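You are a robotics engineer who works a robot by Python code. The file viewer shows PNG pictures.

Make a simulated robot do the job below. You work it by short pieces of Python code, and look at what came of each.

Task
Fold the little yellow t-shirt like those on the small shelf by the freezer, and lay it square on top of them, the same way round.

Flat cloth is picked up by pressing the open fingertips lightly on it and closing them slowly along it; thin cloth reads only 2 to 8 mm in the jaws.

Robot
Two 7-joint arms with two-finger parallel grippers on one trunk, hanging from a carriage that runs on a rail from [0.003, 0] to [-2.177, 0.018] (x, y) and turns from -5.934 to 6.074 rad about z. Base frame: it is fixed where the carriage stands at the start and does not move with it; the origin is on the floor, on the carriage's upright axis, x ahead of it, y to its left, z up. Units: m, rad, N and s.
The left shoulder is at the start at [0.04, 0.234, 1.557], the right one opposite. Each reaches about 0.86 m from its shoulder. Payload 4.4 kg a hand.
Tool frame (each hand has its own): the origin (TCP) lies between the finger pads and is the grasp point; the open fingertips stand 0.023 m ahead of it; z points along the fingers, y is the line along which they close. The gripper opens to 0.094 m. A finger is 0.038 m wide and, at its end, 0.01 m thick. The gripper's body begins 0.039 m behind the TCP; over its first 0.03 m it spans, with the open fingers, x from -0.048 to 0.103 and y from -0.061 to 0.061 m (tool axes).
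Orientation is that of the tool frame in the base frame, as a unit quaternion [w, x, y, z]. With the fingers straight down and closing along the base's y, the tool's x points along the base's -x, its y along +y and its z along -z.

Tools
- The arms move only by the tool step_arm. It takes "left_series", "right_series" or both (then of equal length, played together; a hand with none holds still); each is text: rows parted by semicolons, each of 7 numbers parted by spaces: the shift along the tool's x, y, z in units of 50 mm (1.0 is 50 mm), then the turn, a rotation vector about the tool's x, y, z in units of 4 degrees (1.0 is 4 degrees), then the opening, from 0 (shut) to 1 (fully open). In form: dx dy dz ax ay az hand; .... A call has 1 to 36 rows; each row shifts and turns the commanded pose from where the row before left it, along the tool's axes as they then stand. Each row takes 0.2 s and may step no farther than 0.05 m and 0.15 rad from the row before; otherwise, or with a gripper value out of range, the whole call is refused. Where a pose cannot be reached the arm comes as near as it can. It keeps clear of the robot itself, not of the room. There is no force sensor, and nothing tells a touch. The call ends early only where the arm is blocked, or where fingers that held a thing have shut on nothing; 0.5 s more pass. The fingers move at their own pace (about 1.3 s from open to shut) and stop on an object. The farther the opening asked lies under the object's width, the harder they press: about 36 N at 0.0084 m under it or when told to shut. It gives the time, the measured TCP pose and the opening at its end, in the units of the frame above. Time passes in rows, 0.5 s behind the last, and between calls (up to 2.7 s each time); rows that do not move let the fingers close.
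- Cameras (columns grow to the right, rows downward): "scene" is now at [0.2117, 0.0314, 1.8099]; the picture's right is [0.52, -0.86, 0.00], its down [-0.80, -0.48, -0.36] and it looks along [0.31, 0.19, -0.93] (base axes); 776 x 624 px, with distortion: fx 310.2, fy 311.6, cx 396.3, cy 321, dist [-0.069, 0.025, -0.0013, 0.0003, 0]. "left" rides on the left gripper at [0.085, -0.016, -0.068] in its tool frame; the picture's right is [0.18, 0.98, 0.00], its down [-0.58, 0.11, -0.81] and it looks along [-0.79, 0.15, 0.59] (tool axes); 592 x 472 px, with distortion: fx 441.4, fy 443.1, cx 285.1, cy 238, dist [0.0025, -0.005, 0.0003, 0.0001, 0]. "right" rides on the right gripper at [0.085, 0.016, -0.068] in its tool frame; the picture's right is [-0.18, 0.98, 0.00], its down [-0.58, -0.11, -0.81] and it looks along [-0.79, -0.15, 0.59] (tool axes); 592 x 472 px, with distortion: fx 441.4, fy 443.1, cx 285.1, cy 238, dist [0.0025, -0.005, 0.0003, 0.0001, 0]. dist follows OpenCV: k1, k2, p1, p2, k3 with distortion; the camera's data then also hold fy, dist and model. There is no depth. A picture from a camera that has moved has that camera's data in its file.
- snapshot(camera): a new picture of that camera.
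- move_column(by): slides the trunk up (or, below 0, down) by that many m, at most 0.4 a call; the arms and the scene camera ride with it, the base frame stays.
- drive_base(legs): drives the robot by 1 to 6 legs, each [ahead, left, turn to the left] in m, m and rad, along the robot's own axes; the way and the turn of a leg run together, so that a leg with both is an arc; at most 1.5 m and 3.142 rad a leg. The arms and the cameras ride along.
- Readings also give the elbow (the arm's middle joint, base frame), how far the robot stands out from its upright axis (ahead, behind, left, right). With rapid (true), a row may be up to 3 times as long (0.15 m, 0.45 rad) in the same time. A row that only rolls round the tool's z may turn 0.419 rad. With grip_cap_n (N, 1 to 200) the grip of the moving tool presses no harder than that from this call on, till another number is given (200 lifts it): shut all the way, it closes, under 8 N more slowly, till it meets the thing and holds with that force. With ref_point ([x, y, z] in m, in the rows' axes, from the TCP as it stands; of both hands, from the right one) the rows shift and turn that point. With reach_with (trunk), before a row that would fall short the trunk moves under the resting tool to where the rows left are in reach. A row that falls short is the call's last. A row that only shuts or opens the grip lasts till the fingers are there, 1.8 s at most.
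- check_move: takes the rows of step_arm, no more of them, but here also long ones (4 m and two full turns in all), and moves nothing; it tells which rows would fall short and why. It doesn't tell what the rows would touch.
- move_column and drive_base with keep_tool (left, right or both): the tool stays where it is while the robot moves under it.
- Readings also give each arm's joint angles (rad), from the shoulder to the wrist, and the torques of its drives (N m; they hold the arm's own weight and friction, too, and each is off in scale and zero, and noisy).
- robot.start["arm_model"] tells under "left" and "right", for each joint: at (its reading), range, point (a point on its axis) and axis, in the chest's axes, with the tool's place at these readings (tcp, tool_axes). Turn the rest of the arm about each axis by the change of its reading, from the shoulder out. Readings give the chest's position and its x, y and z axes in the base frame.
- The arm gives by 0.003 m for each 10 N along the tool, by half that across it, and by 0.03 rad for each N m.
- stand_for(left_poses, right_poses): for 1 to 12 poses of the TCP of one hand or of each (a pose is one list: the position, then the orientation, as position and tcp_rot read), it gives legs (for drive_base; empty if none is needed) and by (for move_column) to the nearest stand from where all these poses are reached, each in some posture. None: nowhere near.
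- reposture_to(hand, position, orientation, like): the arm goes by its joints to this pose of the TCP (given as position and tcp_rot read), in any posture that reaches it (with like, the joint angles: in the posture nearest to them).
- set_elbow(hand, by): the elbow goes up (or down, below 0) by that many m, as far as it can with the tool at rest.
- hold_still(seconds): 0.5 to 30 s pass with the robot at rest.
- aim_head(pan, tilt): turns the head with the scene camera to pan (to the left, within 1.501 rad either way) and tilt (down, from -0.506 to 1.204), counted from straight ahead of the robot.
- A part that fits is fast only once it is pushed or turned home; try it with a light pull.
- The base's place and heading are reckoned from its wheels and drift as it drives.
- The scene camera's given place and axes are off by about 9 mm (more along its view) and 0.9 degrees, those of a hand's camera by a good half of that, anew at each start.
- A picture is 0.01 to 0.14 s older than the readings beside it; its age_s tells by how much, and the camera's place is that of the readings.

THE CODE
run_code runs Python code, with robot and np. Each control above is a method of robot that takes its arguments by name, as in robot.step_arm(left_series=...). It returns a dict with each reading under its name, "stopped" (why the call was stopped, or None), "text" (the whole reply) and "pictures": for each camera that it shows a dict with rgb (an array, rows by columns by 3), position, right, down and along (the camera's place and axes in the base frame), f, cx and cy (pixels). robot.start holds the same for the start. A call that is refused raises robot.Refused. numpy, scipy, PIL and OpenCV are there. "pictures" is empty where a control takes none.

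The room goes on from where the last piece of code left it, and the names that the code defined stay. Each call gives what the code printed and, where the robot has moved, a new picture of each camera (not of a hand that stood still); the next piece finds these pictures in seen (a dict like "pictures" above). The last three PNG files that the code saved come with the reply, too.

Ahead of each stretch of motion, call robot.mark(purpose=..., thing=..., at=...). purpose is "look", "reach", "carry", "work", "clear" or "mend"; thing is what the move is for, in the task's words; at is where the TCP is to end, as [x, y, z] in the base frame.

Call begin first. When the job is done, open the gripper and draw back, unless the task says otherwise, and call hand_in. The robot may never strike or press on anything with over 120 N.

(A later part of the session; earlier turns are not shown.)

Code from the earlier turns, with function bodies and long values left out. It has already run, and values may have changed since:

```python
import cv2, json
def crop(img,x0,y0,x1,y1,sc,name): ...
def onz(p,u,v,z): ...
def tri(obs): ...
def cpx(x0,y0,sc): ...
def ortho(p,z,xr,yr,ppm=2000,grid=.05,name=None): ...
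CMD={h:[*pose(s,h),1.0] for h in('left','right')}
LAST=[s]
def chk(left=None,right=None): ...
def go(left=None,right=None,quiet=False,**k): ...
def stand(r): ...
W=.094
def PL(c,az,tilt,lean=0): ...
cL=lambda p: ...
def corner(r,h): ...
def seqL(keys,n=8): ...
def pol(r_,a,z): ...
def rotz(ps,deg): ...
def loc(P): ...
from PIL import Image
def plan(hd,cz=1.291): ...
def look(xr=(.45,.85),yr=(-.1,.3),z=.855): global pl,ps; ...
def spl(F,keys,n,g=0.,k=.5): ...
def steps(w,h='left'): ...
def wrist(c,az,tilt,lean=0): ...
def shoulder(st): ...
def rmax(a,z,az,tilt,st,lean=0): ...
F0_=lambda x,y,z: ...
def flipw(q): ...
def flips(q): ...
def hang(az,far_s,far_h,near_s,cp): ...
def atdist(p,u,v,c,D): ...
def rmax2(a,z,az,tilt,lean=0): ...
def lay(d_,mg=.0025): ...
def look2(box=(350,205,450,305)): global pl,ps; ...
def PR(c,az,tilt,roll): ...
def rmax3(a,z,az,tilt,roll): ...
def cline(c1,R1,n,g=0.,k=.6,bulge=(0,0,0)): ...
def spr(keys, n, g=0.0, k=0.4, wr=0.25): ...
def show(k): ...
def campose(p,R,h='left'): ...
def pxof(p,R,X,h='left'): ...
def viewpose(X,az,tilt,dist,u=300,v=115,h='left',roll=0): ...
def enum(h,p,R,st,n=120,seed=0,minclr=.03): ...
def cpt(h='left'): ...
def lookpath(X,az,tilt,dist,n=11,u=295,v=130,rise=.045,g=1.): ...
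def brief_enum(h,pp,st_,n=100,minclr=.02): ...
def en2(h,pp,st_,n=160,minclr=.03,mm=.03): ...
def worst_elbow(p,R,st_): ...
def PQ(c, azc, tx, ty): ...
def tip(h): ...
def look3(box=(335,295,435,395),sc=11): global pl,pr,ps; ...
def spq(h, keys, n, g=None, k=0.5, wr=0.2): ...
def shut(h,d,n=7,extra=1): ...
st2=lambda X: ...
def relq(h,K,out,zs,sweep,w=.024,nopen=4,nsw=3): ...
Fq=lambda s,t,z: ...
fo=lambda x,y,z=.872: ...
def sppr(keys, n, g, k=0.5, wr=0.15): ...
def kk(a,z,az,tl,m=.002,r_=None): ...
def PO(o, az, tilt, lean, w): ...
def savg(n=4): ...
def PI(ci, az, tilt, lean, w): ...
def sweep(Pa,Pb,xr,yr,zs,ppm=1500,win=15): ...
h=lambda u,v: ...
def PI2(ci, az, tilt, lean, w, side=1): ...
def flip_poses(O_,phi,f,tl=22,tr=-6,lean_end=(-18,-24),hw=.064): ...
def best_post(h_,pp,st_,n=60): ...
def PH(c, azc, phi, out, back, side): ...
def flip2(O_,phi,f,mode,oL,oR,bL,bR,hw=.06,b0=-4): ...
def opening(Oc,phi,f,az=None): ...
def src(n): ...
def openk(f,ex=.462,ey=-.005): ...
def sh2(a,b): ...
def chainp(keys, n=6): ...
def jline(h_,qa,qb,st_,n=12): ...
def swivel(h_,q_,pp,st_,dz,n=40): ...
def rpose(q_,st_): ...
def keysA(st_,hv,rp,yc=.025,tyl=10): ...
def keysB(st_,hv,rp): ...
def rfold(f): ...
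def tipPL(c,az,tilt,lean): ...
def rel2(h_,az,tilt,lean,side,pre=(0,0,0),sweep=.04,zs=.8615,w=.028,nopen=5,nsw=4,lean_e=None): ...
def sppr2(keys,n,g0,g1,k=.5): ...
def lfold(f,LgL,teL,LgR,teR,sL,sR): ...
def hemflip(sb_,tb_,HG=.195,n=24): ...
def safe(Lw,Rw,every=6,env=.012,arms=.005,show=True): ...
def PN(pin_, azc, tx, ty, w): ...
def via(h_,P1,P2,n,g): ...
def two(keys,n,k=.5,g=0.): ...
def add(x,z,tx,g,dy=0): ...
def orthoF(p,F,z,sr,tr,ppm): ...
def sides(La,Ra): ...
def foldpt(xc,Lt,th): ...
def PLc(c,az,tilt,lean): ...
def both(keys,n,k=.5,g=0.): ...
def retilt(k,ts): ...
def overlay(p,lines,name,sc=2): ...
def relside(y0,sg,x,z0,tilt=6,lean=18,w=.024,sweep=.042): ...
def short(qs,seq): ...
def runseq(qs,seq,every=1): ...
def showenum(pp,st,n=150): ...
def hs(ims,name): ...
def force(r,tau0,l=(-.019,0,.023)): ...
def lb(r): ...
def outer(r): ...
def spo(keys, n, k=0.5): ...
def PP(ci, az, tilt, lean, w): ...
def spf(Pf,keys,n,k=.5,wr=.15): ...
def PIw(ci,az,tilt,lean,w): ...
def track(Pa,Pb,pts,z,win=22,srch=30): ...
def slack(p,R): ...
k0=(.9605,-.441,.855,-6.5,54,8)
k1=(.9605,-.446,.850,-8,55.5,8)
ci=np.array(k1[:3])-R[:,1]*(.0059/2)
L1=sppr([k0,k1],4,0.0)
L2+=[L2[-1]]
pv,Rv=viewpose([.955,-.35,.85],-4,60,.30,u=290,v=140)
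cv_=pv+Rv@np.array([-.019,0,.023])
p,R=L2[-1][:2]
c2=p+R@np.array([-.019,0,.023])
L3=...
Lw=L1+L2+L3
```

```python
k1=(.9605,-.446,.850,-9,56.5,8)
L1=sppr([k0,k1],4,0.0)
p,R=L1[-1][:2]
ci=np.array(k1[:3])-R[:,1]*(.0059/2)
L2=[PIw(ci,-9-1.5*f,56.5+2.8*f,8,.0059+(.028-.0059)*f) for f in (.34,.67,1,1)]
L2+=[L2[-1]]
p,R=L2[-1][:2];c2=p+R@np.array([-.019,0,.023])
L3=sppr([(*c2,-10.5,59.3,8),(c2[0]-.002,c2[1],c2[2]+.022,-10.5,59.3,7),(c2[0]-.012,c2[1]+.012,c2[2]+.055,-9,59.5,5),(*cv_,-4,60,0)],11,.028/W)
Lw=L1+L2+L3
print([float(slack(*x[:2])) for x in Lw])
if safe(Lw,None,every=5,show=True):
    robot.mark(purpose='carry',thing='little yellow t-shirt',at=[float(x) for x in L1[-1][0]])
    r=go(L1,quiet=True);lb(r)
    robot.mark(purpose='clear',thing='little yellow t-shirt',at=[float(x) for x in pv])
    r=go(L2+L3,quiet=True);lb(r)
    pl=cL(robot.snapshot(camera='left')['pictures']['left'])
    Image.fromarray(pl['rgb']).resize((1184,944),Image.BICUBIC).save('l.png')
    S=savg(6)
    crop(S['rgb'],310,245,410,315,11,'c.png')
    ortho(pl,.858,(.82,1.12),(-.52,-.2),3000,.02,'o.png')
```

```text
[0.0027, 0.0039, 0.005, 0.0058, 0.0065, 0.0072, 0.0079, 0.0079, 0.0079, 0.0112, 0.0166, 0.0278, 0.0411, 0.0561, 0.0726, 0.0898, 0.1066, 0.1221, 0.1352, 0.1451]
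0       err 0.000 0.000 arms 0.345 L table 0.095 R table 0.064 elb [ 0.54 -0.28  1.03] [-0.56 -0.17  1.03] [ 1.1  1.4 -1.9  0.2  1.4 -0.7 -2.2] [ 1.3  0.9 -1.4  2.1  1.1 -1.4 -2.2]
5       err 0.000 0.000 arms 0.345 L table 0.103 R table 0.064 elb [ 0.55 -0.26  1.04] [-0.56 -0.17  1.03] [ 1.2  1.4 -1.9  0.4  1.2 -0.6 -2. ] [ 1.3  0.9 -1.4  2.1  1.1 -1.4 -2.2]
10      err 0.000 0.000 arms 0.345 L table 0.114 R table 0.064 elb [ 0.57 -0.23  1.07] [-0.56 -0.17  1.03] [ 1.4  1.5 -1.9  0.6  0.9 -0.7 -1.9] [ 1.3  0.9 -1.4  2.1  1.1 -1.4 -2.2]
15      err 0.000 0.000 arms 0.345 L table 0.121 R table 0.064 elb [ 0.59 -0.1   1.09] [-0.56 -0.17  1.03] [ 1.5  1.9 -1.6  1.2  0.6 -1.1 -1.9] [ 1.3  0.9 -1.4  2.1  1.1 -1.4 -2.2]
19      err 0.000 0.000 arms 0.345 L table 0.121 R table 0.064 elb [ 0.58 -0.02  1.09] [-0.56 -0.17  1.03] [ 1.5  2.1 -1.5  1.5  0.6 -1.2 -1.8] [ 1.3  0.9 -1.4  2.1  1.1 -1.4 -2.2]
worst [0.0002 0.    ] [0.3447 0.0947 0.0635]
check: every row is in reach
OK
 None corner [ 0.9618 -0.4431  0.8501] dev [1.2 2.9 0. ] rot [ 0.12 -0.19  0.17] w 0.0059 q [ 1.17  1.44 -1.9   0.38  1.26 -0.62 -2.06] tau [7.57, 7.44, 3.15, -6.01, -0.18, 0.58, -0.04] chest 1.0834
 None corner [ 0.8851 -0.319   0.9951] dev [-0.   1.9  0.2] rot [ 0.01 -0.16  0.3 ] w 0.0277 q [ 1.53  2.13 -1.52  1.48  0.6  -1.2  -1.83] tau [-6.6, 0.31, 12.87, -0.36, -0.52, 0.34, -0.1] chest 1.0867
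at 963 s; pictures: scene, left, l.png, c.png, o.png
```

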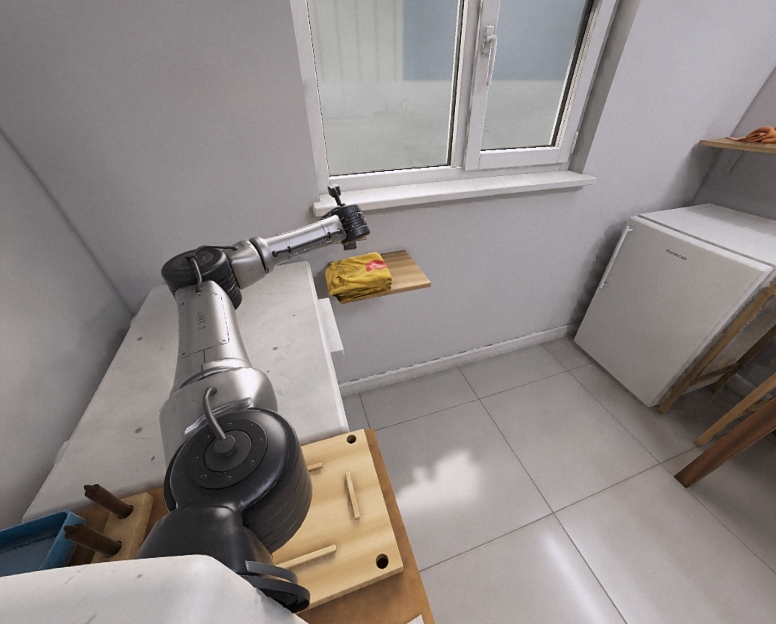

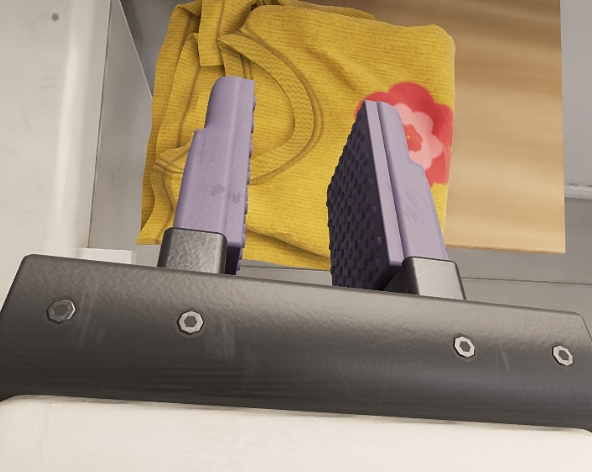

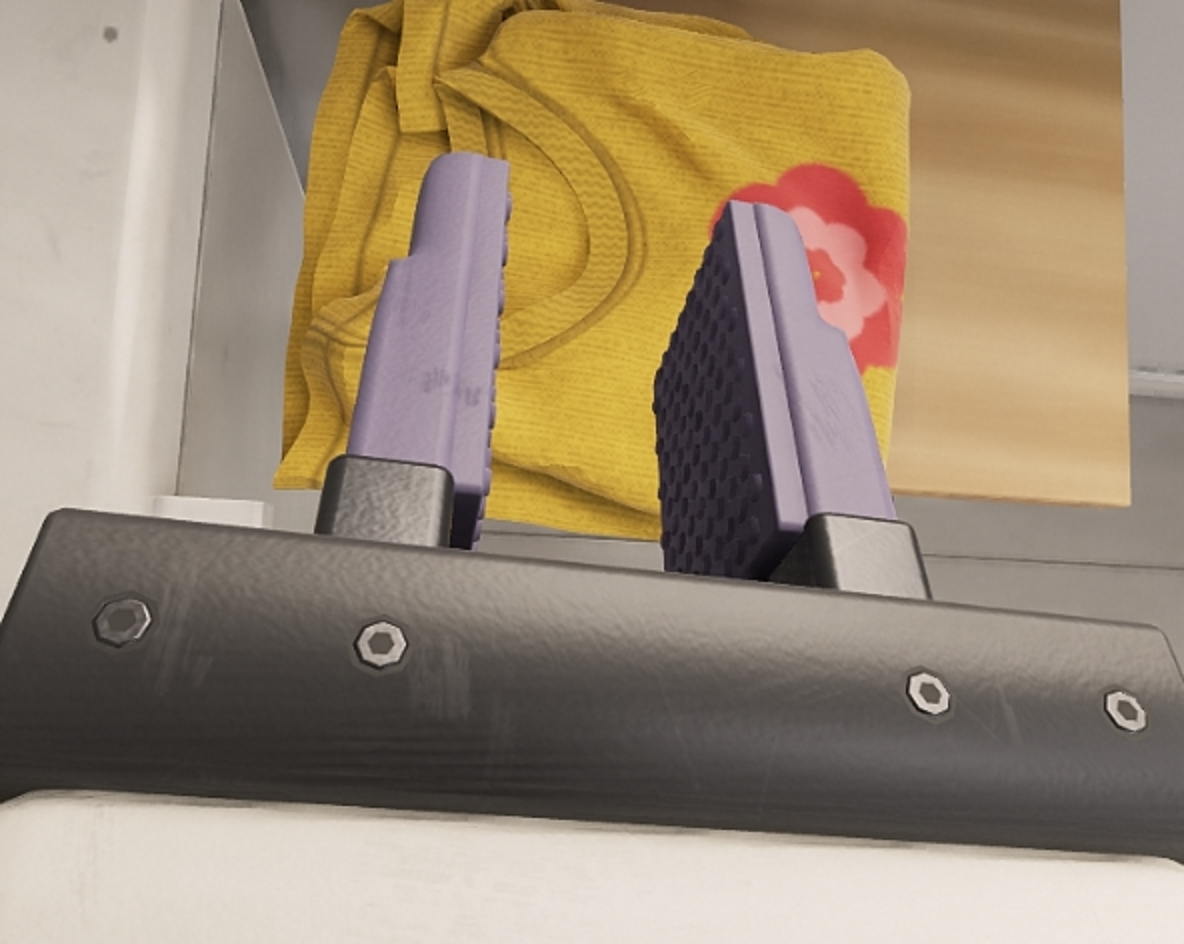

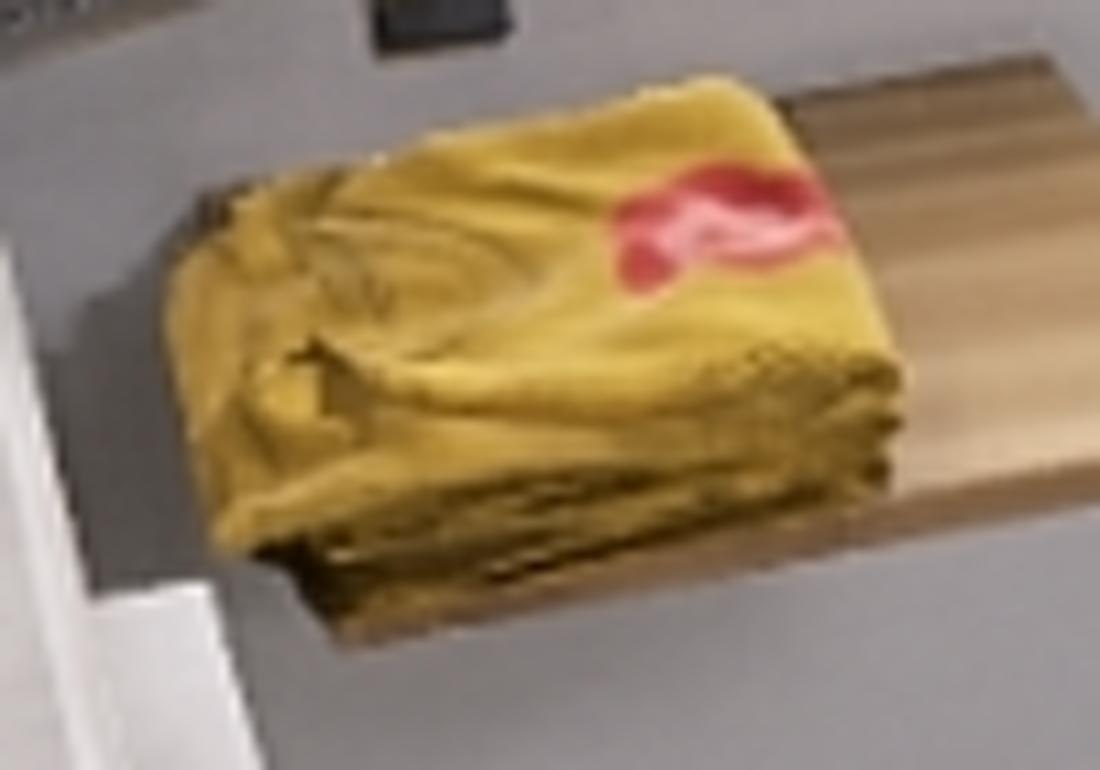

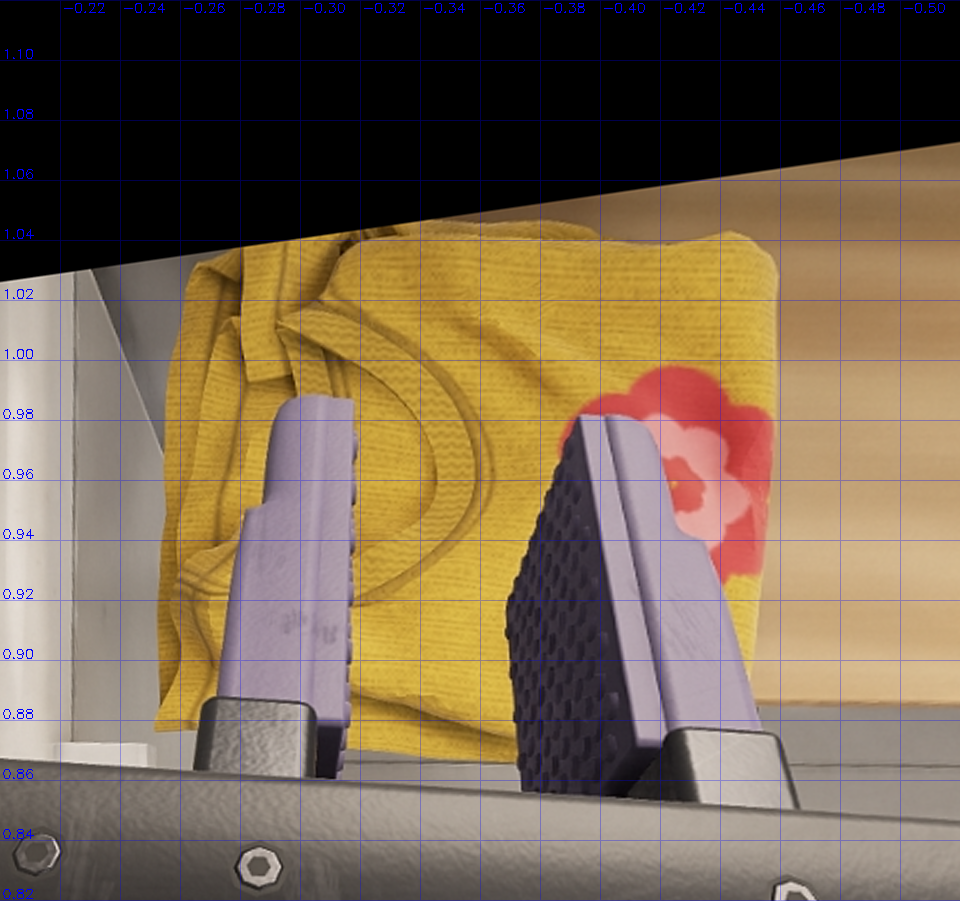

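```python
r=robot.snapshot(camera='left');plA=cL(r['pictures']['left'])
print(r['text'][:600])
lb(LAST[0])
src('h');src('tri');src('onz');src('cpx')
S=savg(8);s=cpx(310,245,11)
pts={'far neck':((445,80),(318,215)),'flower':((817,273),(735,225)),'near band':((325,335),(275,385)),'near hem corner':((277,487),(222,545)),'collar low':((628,240),(505,270))}
for k,(a,b) in pts.items():
    try: print(k,tri(plA,h(*a),S,s(*b)),onz(plA,h(*a),.858))
    except Exception as e: print(k,'ERR',e)
```

```text
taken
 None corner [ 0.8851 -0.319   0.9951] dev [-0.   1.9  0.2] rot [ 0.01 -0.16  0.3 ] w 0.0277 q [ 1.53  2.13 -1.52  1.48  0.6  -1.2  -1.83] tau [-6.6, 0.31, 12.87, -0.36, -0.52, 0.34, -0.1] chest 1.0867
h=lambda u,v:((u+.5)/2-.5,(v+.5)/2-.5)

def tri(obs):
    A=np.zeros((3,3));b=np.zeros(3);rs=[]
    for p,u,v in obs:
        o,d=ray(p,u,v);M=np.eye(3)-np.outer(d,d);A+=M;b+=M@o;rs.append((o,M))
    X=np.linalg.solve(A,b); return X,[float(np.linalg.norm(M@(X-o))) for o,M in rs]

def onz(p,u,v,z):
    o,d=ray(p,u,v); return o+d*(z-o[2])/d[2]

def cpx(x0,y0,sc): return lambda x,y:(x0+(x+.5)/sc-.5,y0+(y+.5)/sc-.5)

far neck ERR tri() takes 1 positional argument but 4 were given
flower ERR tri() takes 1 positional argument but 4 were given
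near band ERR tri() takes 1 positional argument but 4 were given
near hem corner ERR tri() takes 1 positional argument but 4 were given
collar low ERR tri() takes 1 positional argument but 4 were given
at 963 s; pictures: none, as the robot has not moved
```

```python
for k,(a,b) in pts.items():
    X,e=tri([(plA,*h(*a)),(S,*s(*b))]);print(k,X.round(4),np.round(e,4),onz(plA,*h(*a),.858).round(4))
# enhance
im=S['rgb'][245:315,310:410].astype(float)
im=cv2.resize(im,None,fx=11,fy=11,interpolation=cv2.INTER_LANCZOS4)
bl=cv2.GaussianBlur(im,(0,0),12);im=np.clip(im+1.2*(im-bl),0,255)
im=np.clip(255*(im/255)**.8,0,255).astype(np.uint8);Image.fromarray(im).save('c.png')
ortho(S,.858,(.82,1.12),(-.52,-.2),3000,.02,'o.png')
a=plA['rgb'][0:280,110:480];Image.fromarray(a).resize((370*3,280*3),Image.BICUBIC).save('l.png')
```

```text
far neck [ 1.0081 -0.3016  0.8623] [0.006 0.006] [ 1.012  -0.2957  0.858 ]
flower [ 0.9592 -0.4262  0.8587] [0.0016 0.0016] [ 0.9592 -0.4247  0.858 ]
near band [ 0.9228 -0.2708  0.8579] [0.0074 0.0074] [ 0.9245 -0.2635  0.858 ]
near hem corner [ 0.8783 -0.2503  0.8352] [0.0016 0.0016] [ 0.8768 -0.2526  0.858 ]
collar low [ 0.9656 -0.3577  0.8548] [0.0014 0.0014] [ 0.9643 -0.3584  0.858 ]
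at 963 s; pictures: c.png, o.png, l.png
```

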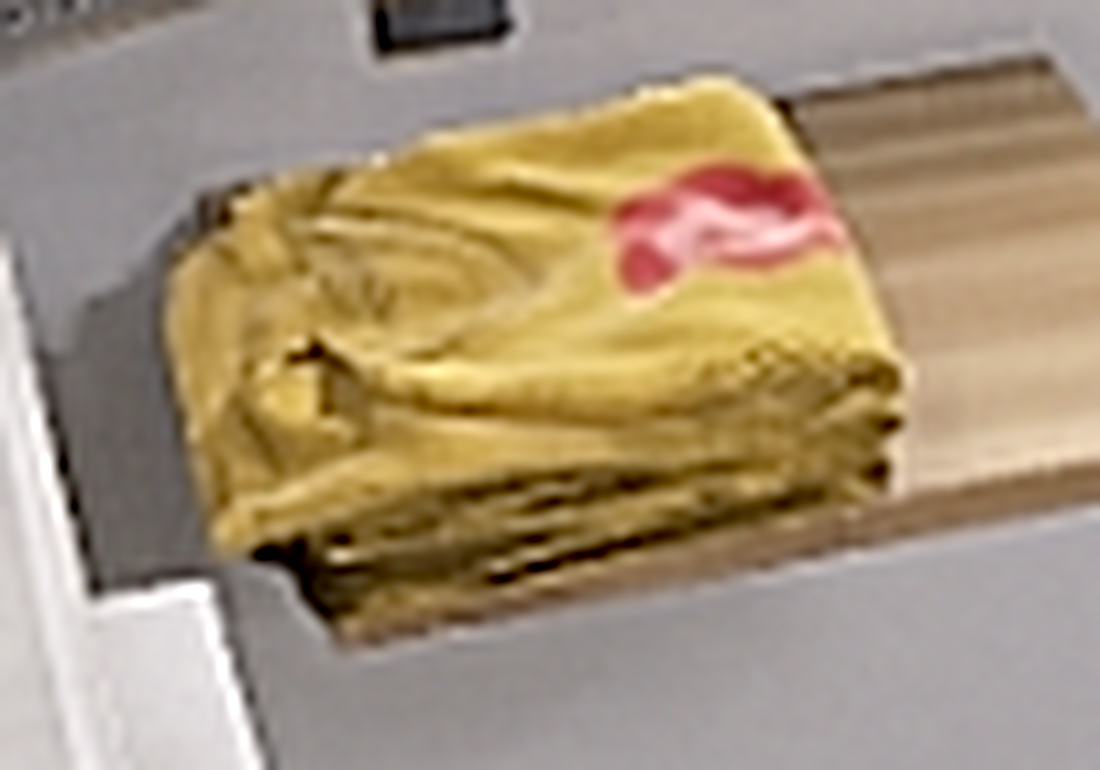

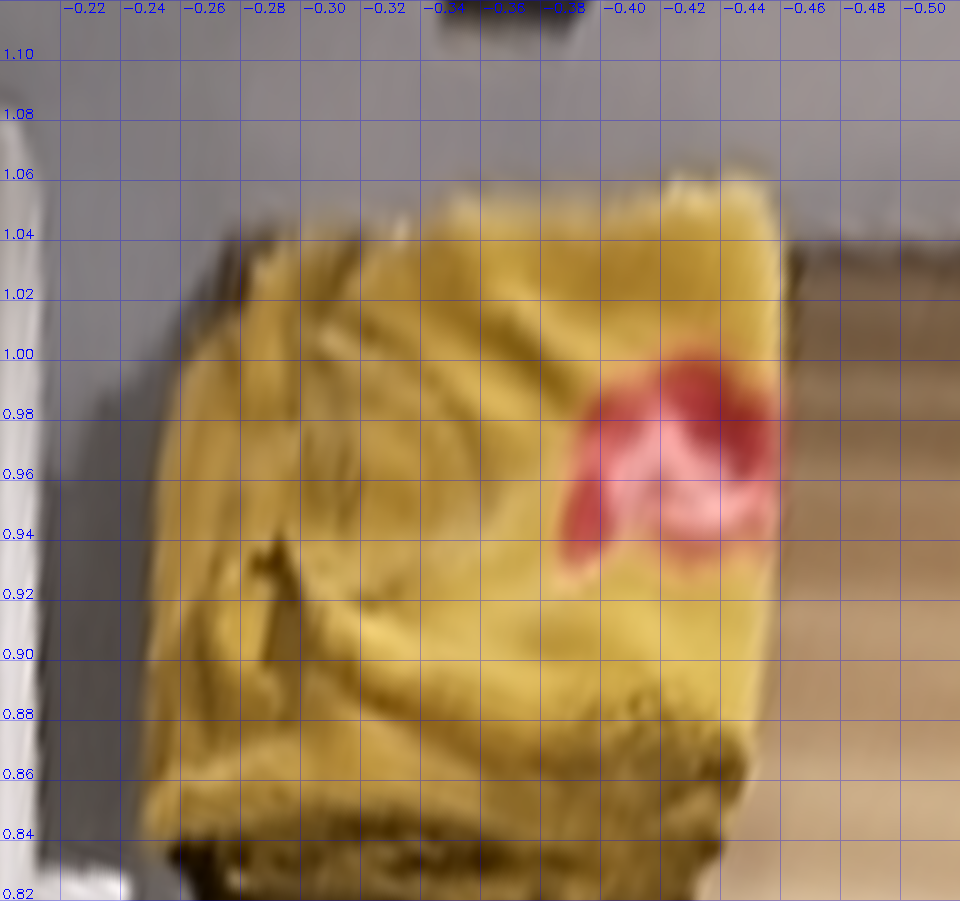

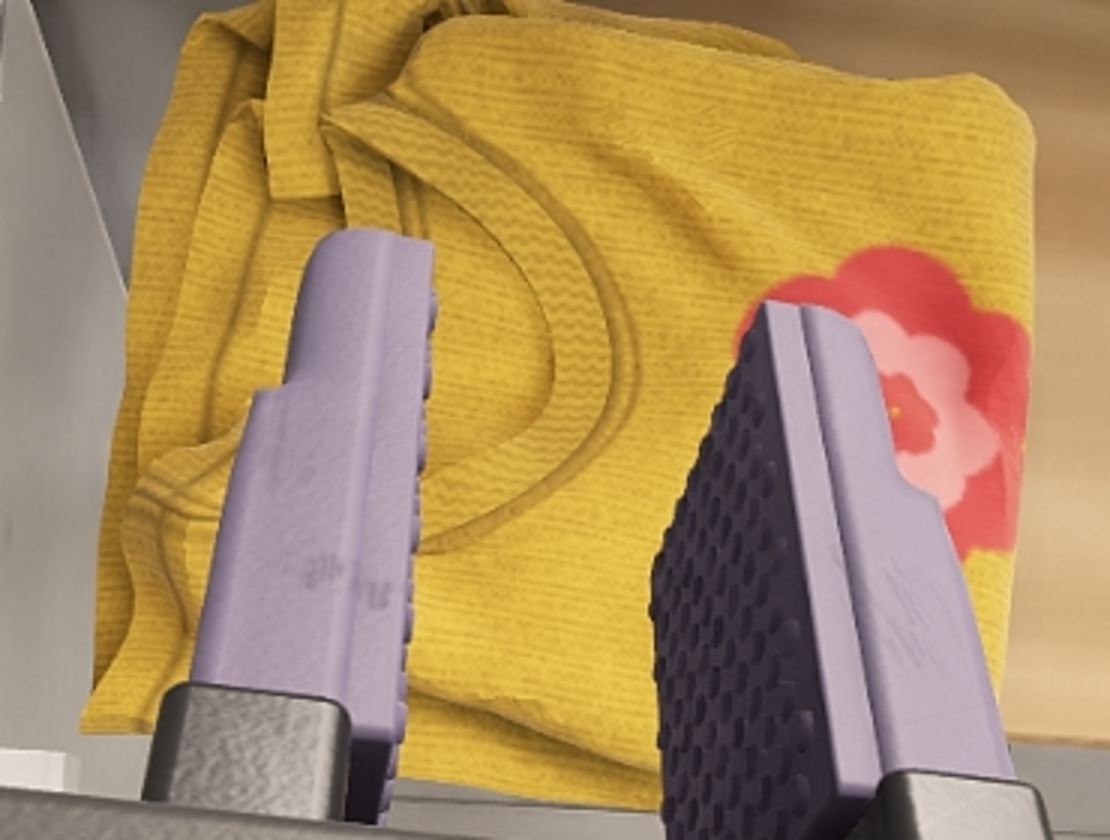

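```python
st=stand(LAST[0])
for o in [(1.022,-.338,.8445),(1.018,-.335,.8445),(1.015,-.333,.8445)]:
    for az in (-8,-12,-16,-20):
        print(o,az,[float(slack(*PO(o,az,t,15,.08)[:2])) for t in (57,59,61,63)])
o=(.907,-.335,.8455)
print([float(slack(*PO(o,-6,t,14,.08)[:2])) for t in (40,46,50,55)])
```

```text
(1.022, -0.338, 0.8445) -8 [0.0005, 0.0037, 0.0067, 0.0095]
(1.022, -0.338, 0.8445) -12 [0.0006, 0.0038, 0.0067, 0.0094]
(1.022, -0.338, 0.8445) -16 [-0.0001, 0.0029, 0.0057, 0.0083]
(1.022, -0.338, 0.8445) -20 [-0.0017, 0.0012, 0.0039, 0.0064]
(1.018, -0.335, 0.8445) -8 [0.0051, 0.0084, 0.0113, 0.0141]
(1.018, -0.335, 0.8445) -12 [0.0052, 0.0084, 0.0113, 0.0139]
(1.018, -0.335, 0.8445) -16 [0.0045, 0.0075, 0.0103, 0.0129]
(1.018, -0.335, 0.8445) -20 [0.0029, 0.0058, 0.0085, 0.0109]
(1.015, -0.333, 0.8445) -8 [0.0085, 0.0117, 0.0147, 0.0175]
(1.015, -0.333, 0.8445) -12 [0.0086, 0.0117, 0.0146, 0.0173]
(1.015, -0.333, 0.8445) -16 [0.0078, 0.0109, 0.0137, 0.0162]
(1.015, -0.333, 0.8445) -20 [0.0062, 0.0091, 0.0118, 0.0142]
[0.0737, 0.0877, 0.0961, 0.1054]
at 963 s; pictures: none, as the robot has not moved
```

```python
p,R,g=CMD['left'];w0=g*W
o0=p+R@np.array([-.019,w0/2+.007,.023])
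kf=(1.019,-.335,.8445,-14,58.5,15,.08)
L=spo([(*o0,-4,60,0,w0),(.98,-.337,.925,-10,59,9,.066),(1.014,-.336,.882,-14,58.5,15,.08)],8)
L+=spo([(1.014,-.336,.882,-14,58.5,15,.08),(1.019,-.335,.86,-14,58.5,15,.08),kf],4)
print([float(slack(*x[:2])) for x in L])
if safe(L,None,every=4,show=False):
    robot.mark(purpose='reach',thing='little yellow t-shirt',at=[float(x) for x in L[-1][0]])
    r=go(L,quiet=True);lb(r);print(outer(r))
    pl=cL(robot.snapshot(camera='left')['pictures']['left'])
    Image.fromarray(pl['rgb']).resize((1184,944),Image.BICUBIC).save('l.png')
```

```text
[0.1339, 0.1179, 0.0985, 0.0778, 0.0576, 0.0398, 0.0259, 0.0164, 0.0132, 0.0095, 0.0076, 0.0063]
worst [0.0002 0.    ] [0.3447 0.06   0.0654]
check: every row is in reach
OK
 None corner [ 1.0319 -0.2892  0.8585] dev [1.9 1.9 1.9] rot [-0.45 -0.13  0.5 ] w 0.0795 q [ 2.05  1.74 -2.55  0.4   1.15 -0.44 -2.42] tau [-2.55, -8.17, 3.72, -2.3, -0.05, 0.2, -0.2] chest 1.0836
[ 1.0214 -0.3332  0.8468]
at 966 s; pictures: scene, left, l.png
```

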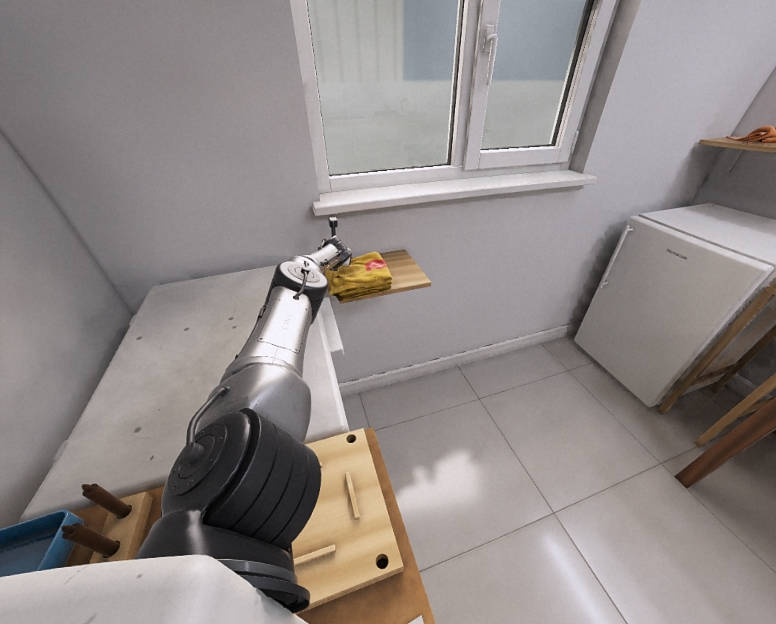

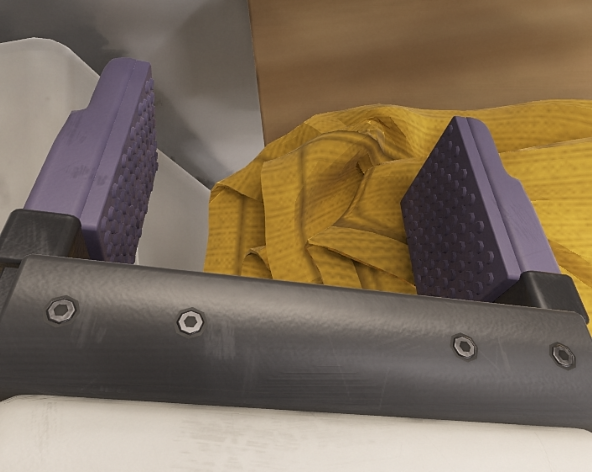

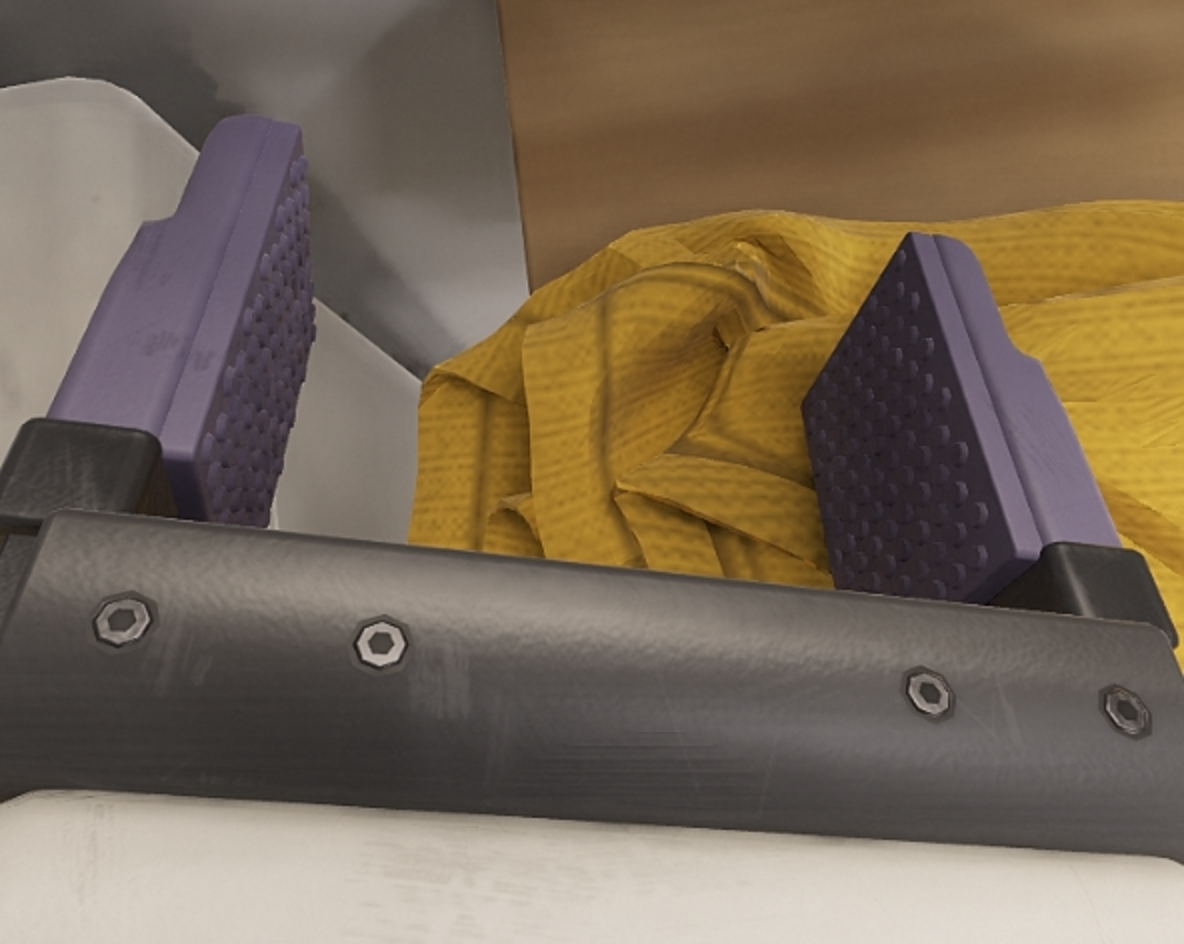

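```python
kf2=(1.019,-.309,.8445,-14,58.5,15,.08)
L=spo([kf,kf2],6)
if safe(L,None,every=4,show=False):
    robot.mark(purpose='work',thing='little yellow t-shirt',at=[float(x) for x in L[-1][0]])
    r=go(L,quiet=True);lb(r);print(outer(r))
    pl=cL(robot.snapshot(camera='left')['pictures']['left'])
    Image.fromarray(pl['rgb']).resize((1184,944),Image.BICUBIC).save('l.png')
    S=savg(6);crop(S['rgb'],310,245,410,315,11,'c.png')
```

```text
worst [0.0002 0.    ] [0.3447 0.0494 0.0637]
check: every row is in reach
OK
 None corner [ 1.0312 -0.2633  0.8574] dev [1.2 1.7 0.7] rot [-0.12 -0.18  0.14] w 0.0801 q [ 1.86  1.84 -2.26  0.53  0.98 -0.46 -2.37] tau [-4.63, -5.02, 5.18, -3.39, -0.27, 0.12, -0.07] chest 1.0828
[ 1.0204 -0.3074  0.8452]
at 971 s; pictures: scene, left, l.png, c.png
```

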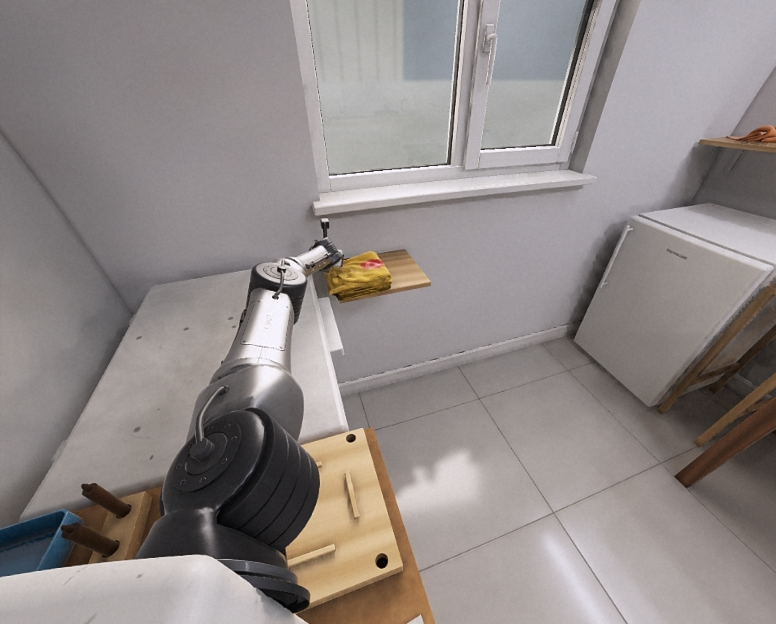

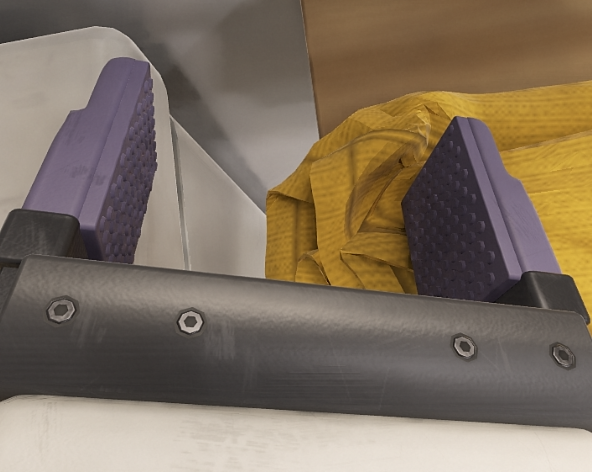

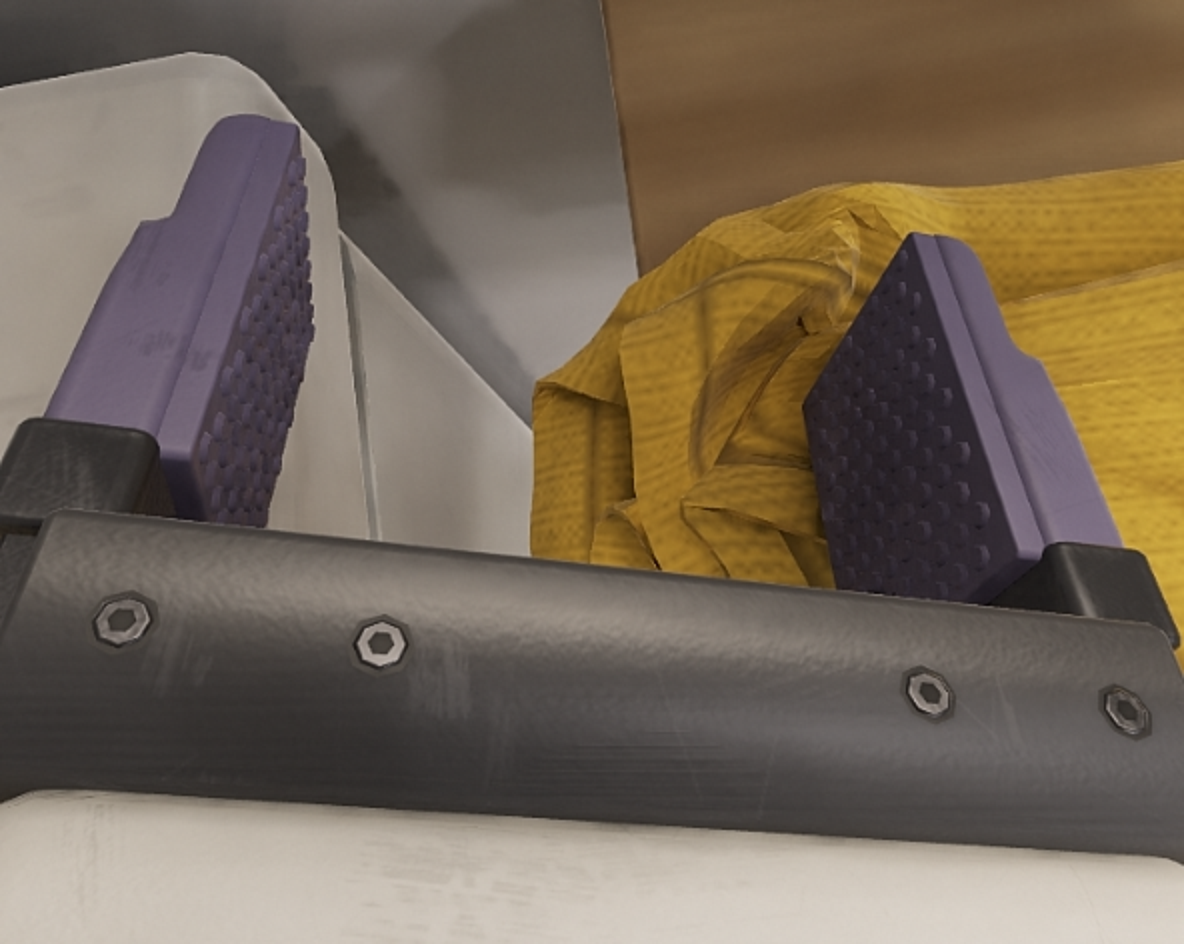

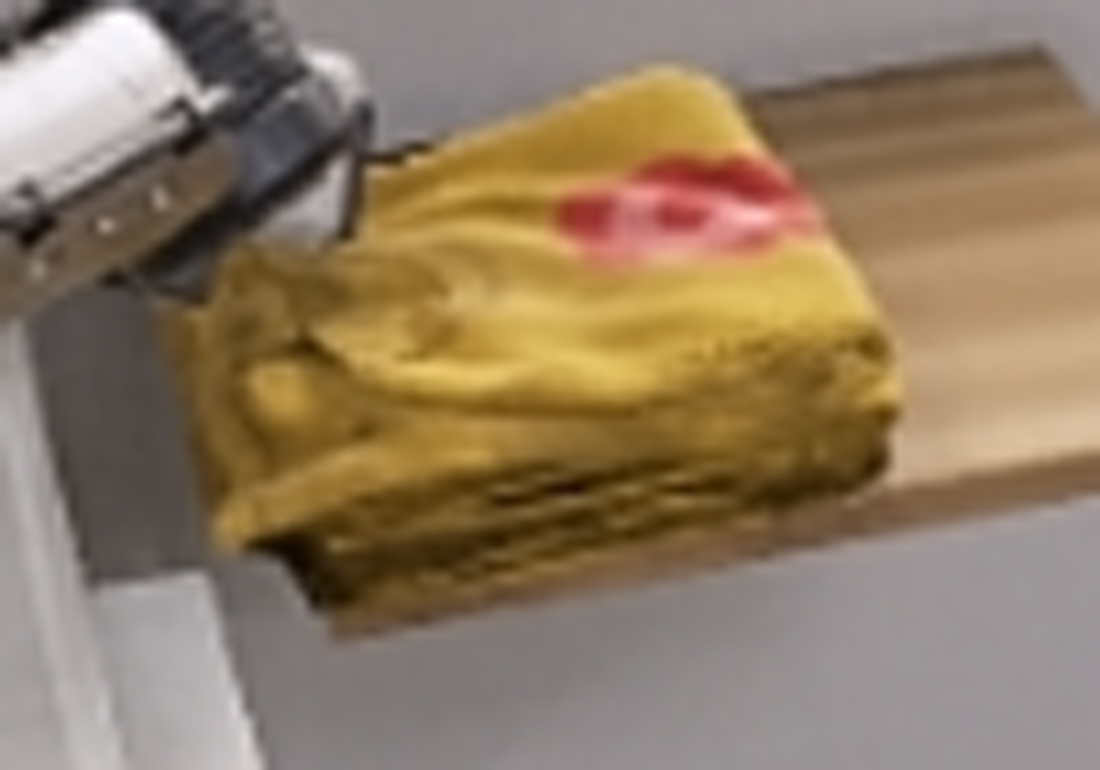

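```python
kf3=(1.019,-.305,.8428,-14,58.5,15,.08);kf4=(1.019,-.297,.8428,-14,58.5,15,.08)
L=spo([kf2,kf3,kf4],4)
kh=(.895,-.345,.905,-6,48,14,.08)
L2=spo([kf4,(1.018,-.298,.862,-14,58.5,15,.08),(1.005,-.303,.892,-13,57.5,15,.08),(.95,-.325,.912,-9,52,14,.08),kh],10)
if safe(L+L2,None,every=4,show=False):
    r=go(L,quiet=True);lb(r);print(outer(r))
    pl=cL(robot.snapshot(camera='left')['pictures']['left'])
    Image.fromarray(pl['rgb']).resize((1184,944),Image.BICUBIC).save('l0.png')
    robot.mark(purpose='reach',thing='little yellow t-shirt',at=[float(x) for x in L2[-1][0]])
    r=go(L2,quiet=True);lb(r);print(outer(r))
    pl=cL(robot.snapshot(camera='left')['pictures']['left'])
    Image.fromarray(pl['rgb']).resize((1184,944),Image.BICUBIC).save('l.png')
    ortho(pl,.858,(.82,1.12),(-.52,-.2),3000,.02,'o.png')
```

```text
worst [0.0002 0.    ] [0.3447 0.0453 0.0635]
check: every row is in reach
OK
 None corner [ 1.0318 -0.252   0.8562] dev [1.7 1.2 1.3] rot [-0.49 -0.23  0.07] w 0.0801 q [ 1.82  1.87 -2.22  0.56  0.96 -0.46 -2.36] tau [-6.15, -3.31, 4.23, -3.98, -0.28, -0.34, -0.26] chest 1.0828
[ 1.0209 -0.2962  0.8444]
 None corner [ 0.9009 -0.2968  0.9159] dev [ 0.9  2.9 -0.5] rot [-0.11 -0.42  0.15] w 0.0801 q [ 1.46  2.04 -1.65  1.29  0.79 -1.17 -2.03] tau [-5.04, 1.92, 12.16, -1.34, -0.45, 0.19, -0.1] chest 1.0831
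[ 0.8963 -0.3422  0.9046]
at 978 s; pictures: scene, left, l0.png, l.png, o.png
```

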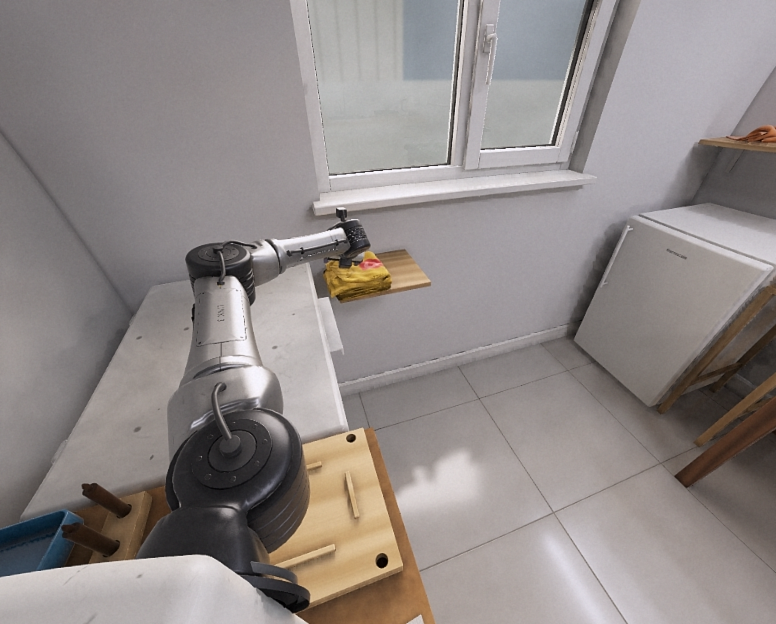

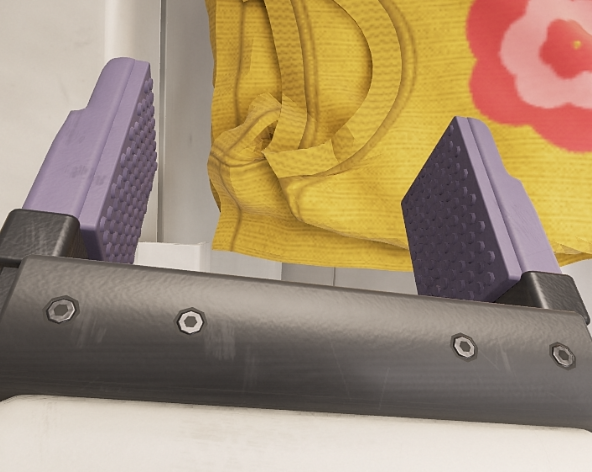

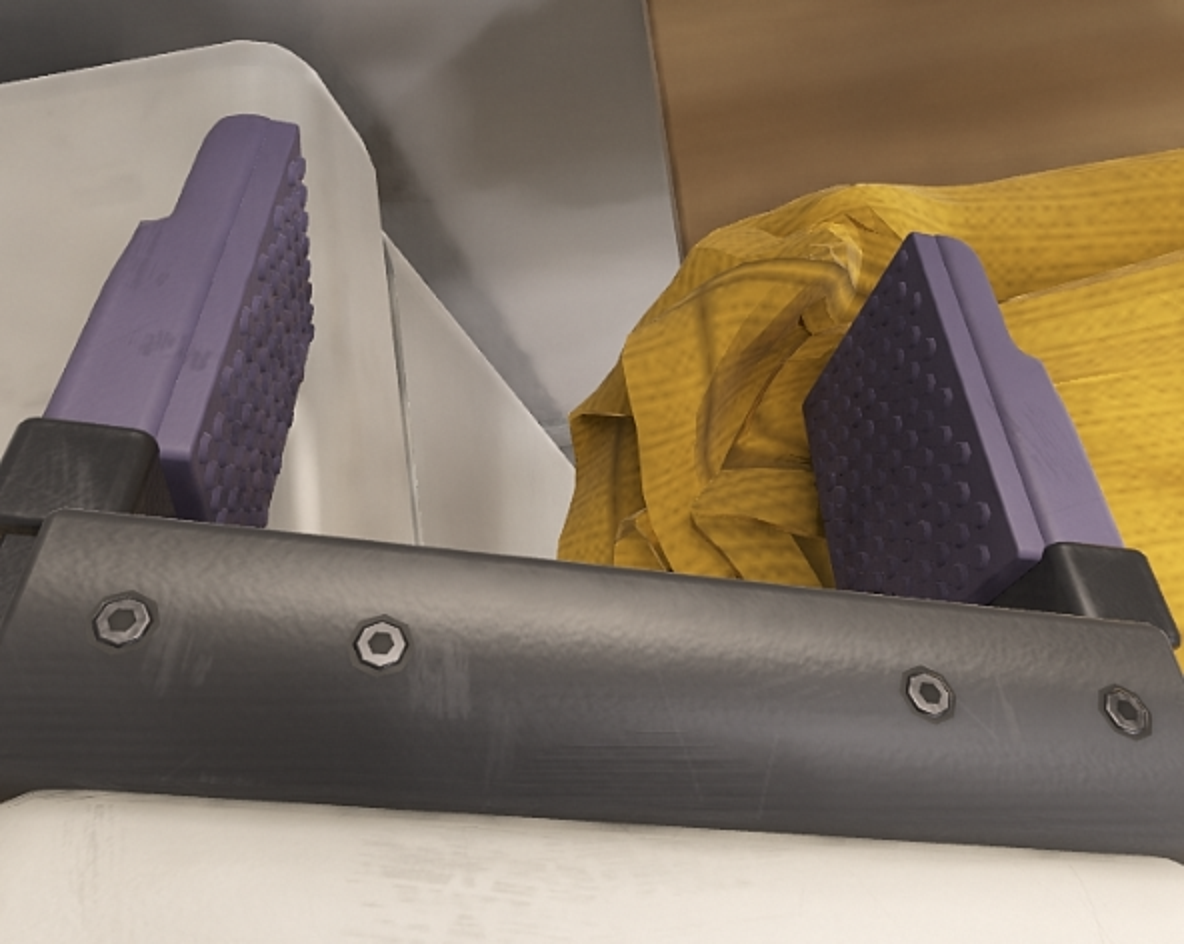

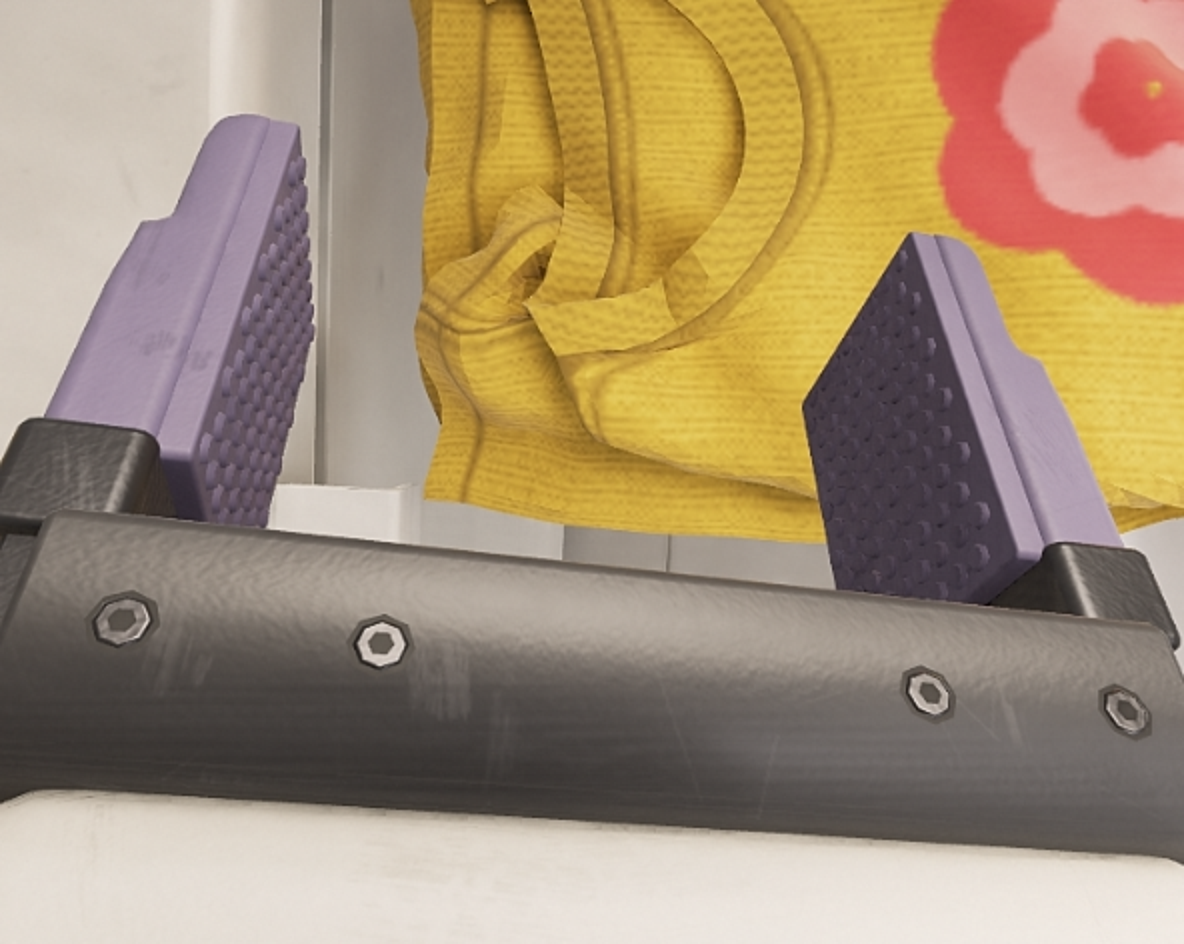

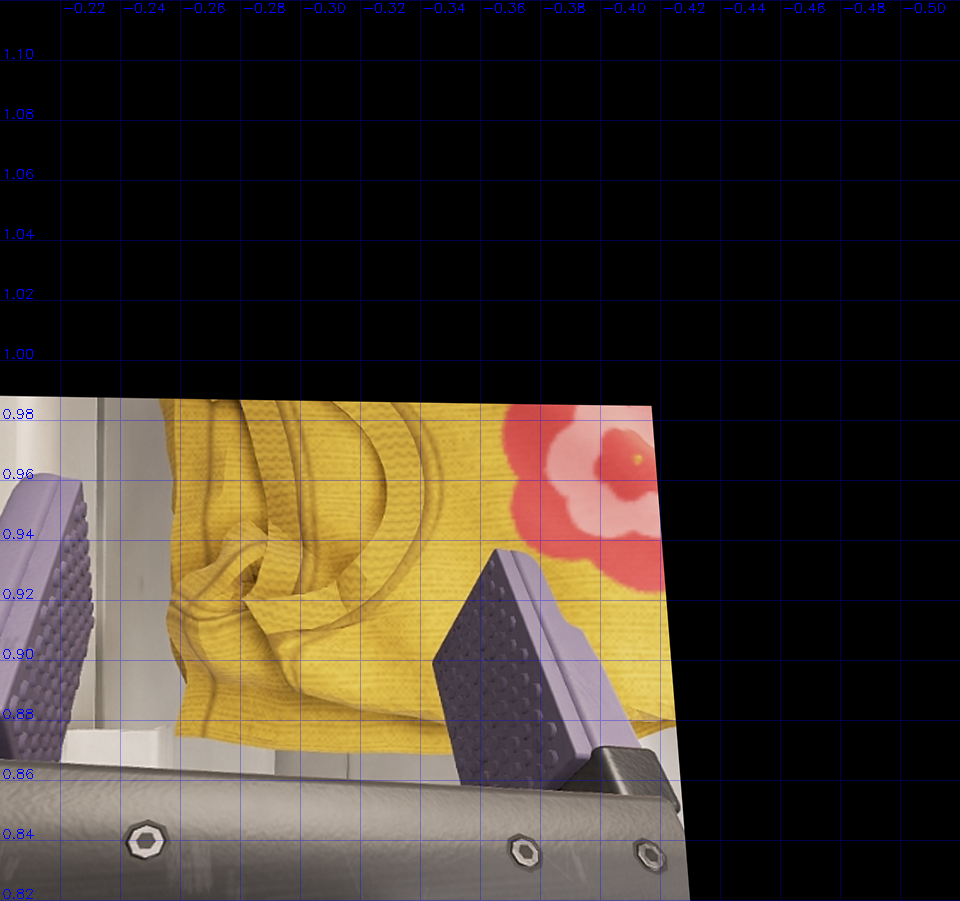

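```python
kn=(.905,-.322,.8445,-6,46,14,.08)
L=spo([kh,(.903,-.327,.872,-6,46.5,14,.08),(.905,-.322,.855,-6,46,14,.08),kn],6)
if safe(L,None,every=4,show=False):
    robot.mark(purpose='reach',thing='little yellow t-shirt',at=[float(x) for x in L[-1][0]])
    r=go(L,quiet=True);lb(r);print(outer(r))
    pl=cL(robot.snapshot(camera='left')['pictures']['left'])
    Image.fromarray(pl['rgb']).resize((1184,944),Image.BICUBIC).save('l.png')
```

```text
worst [0.0002 0.    ] [0.3447 0.0675 0.0632]
check: every row is in reach
OK
 None corner [ 0.9112 -0.2749  0.8578] dev [1.4 2.  2. ] rot [-0.46 -0.06 -0.03] w 0.0798 q [ 1.53  2.04 -1.84  1.22  0.83 -1.04 -1.99] tau [-5.43, 0.8, 7.95, -1.25, -0.03, -0.03, -0.22] chest 1.0842
[ 0.9064 -0.3202  0.8468]
at 980 s; pictures: scene, left, l.png
```

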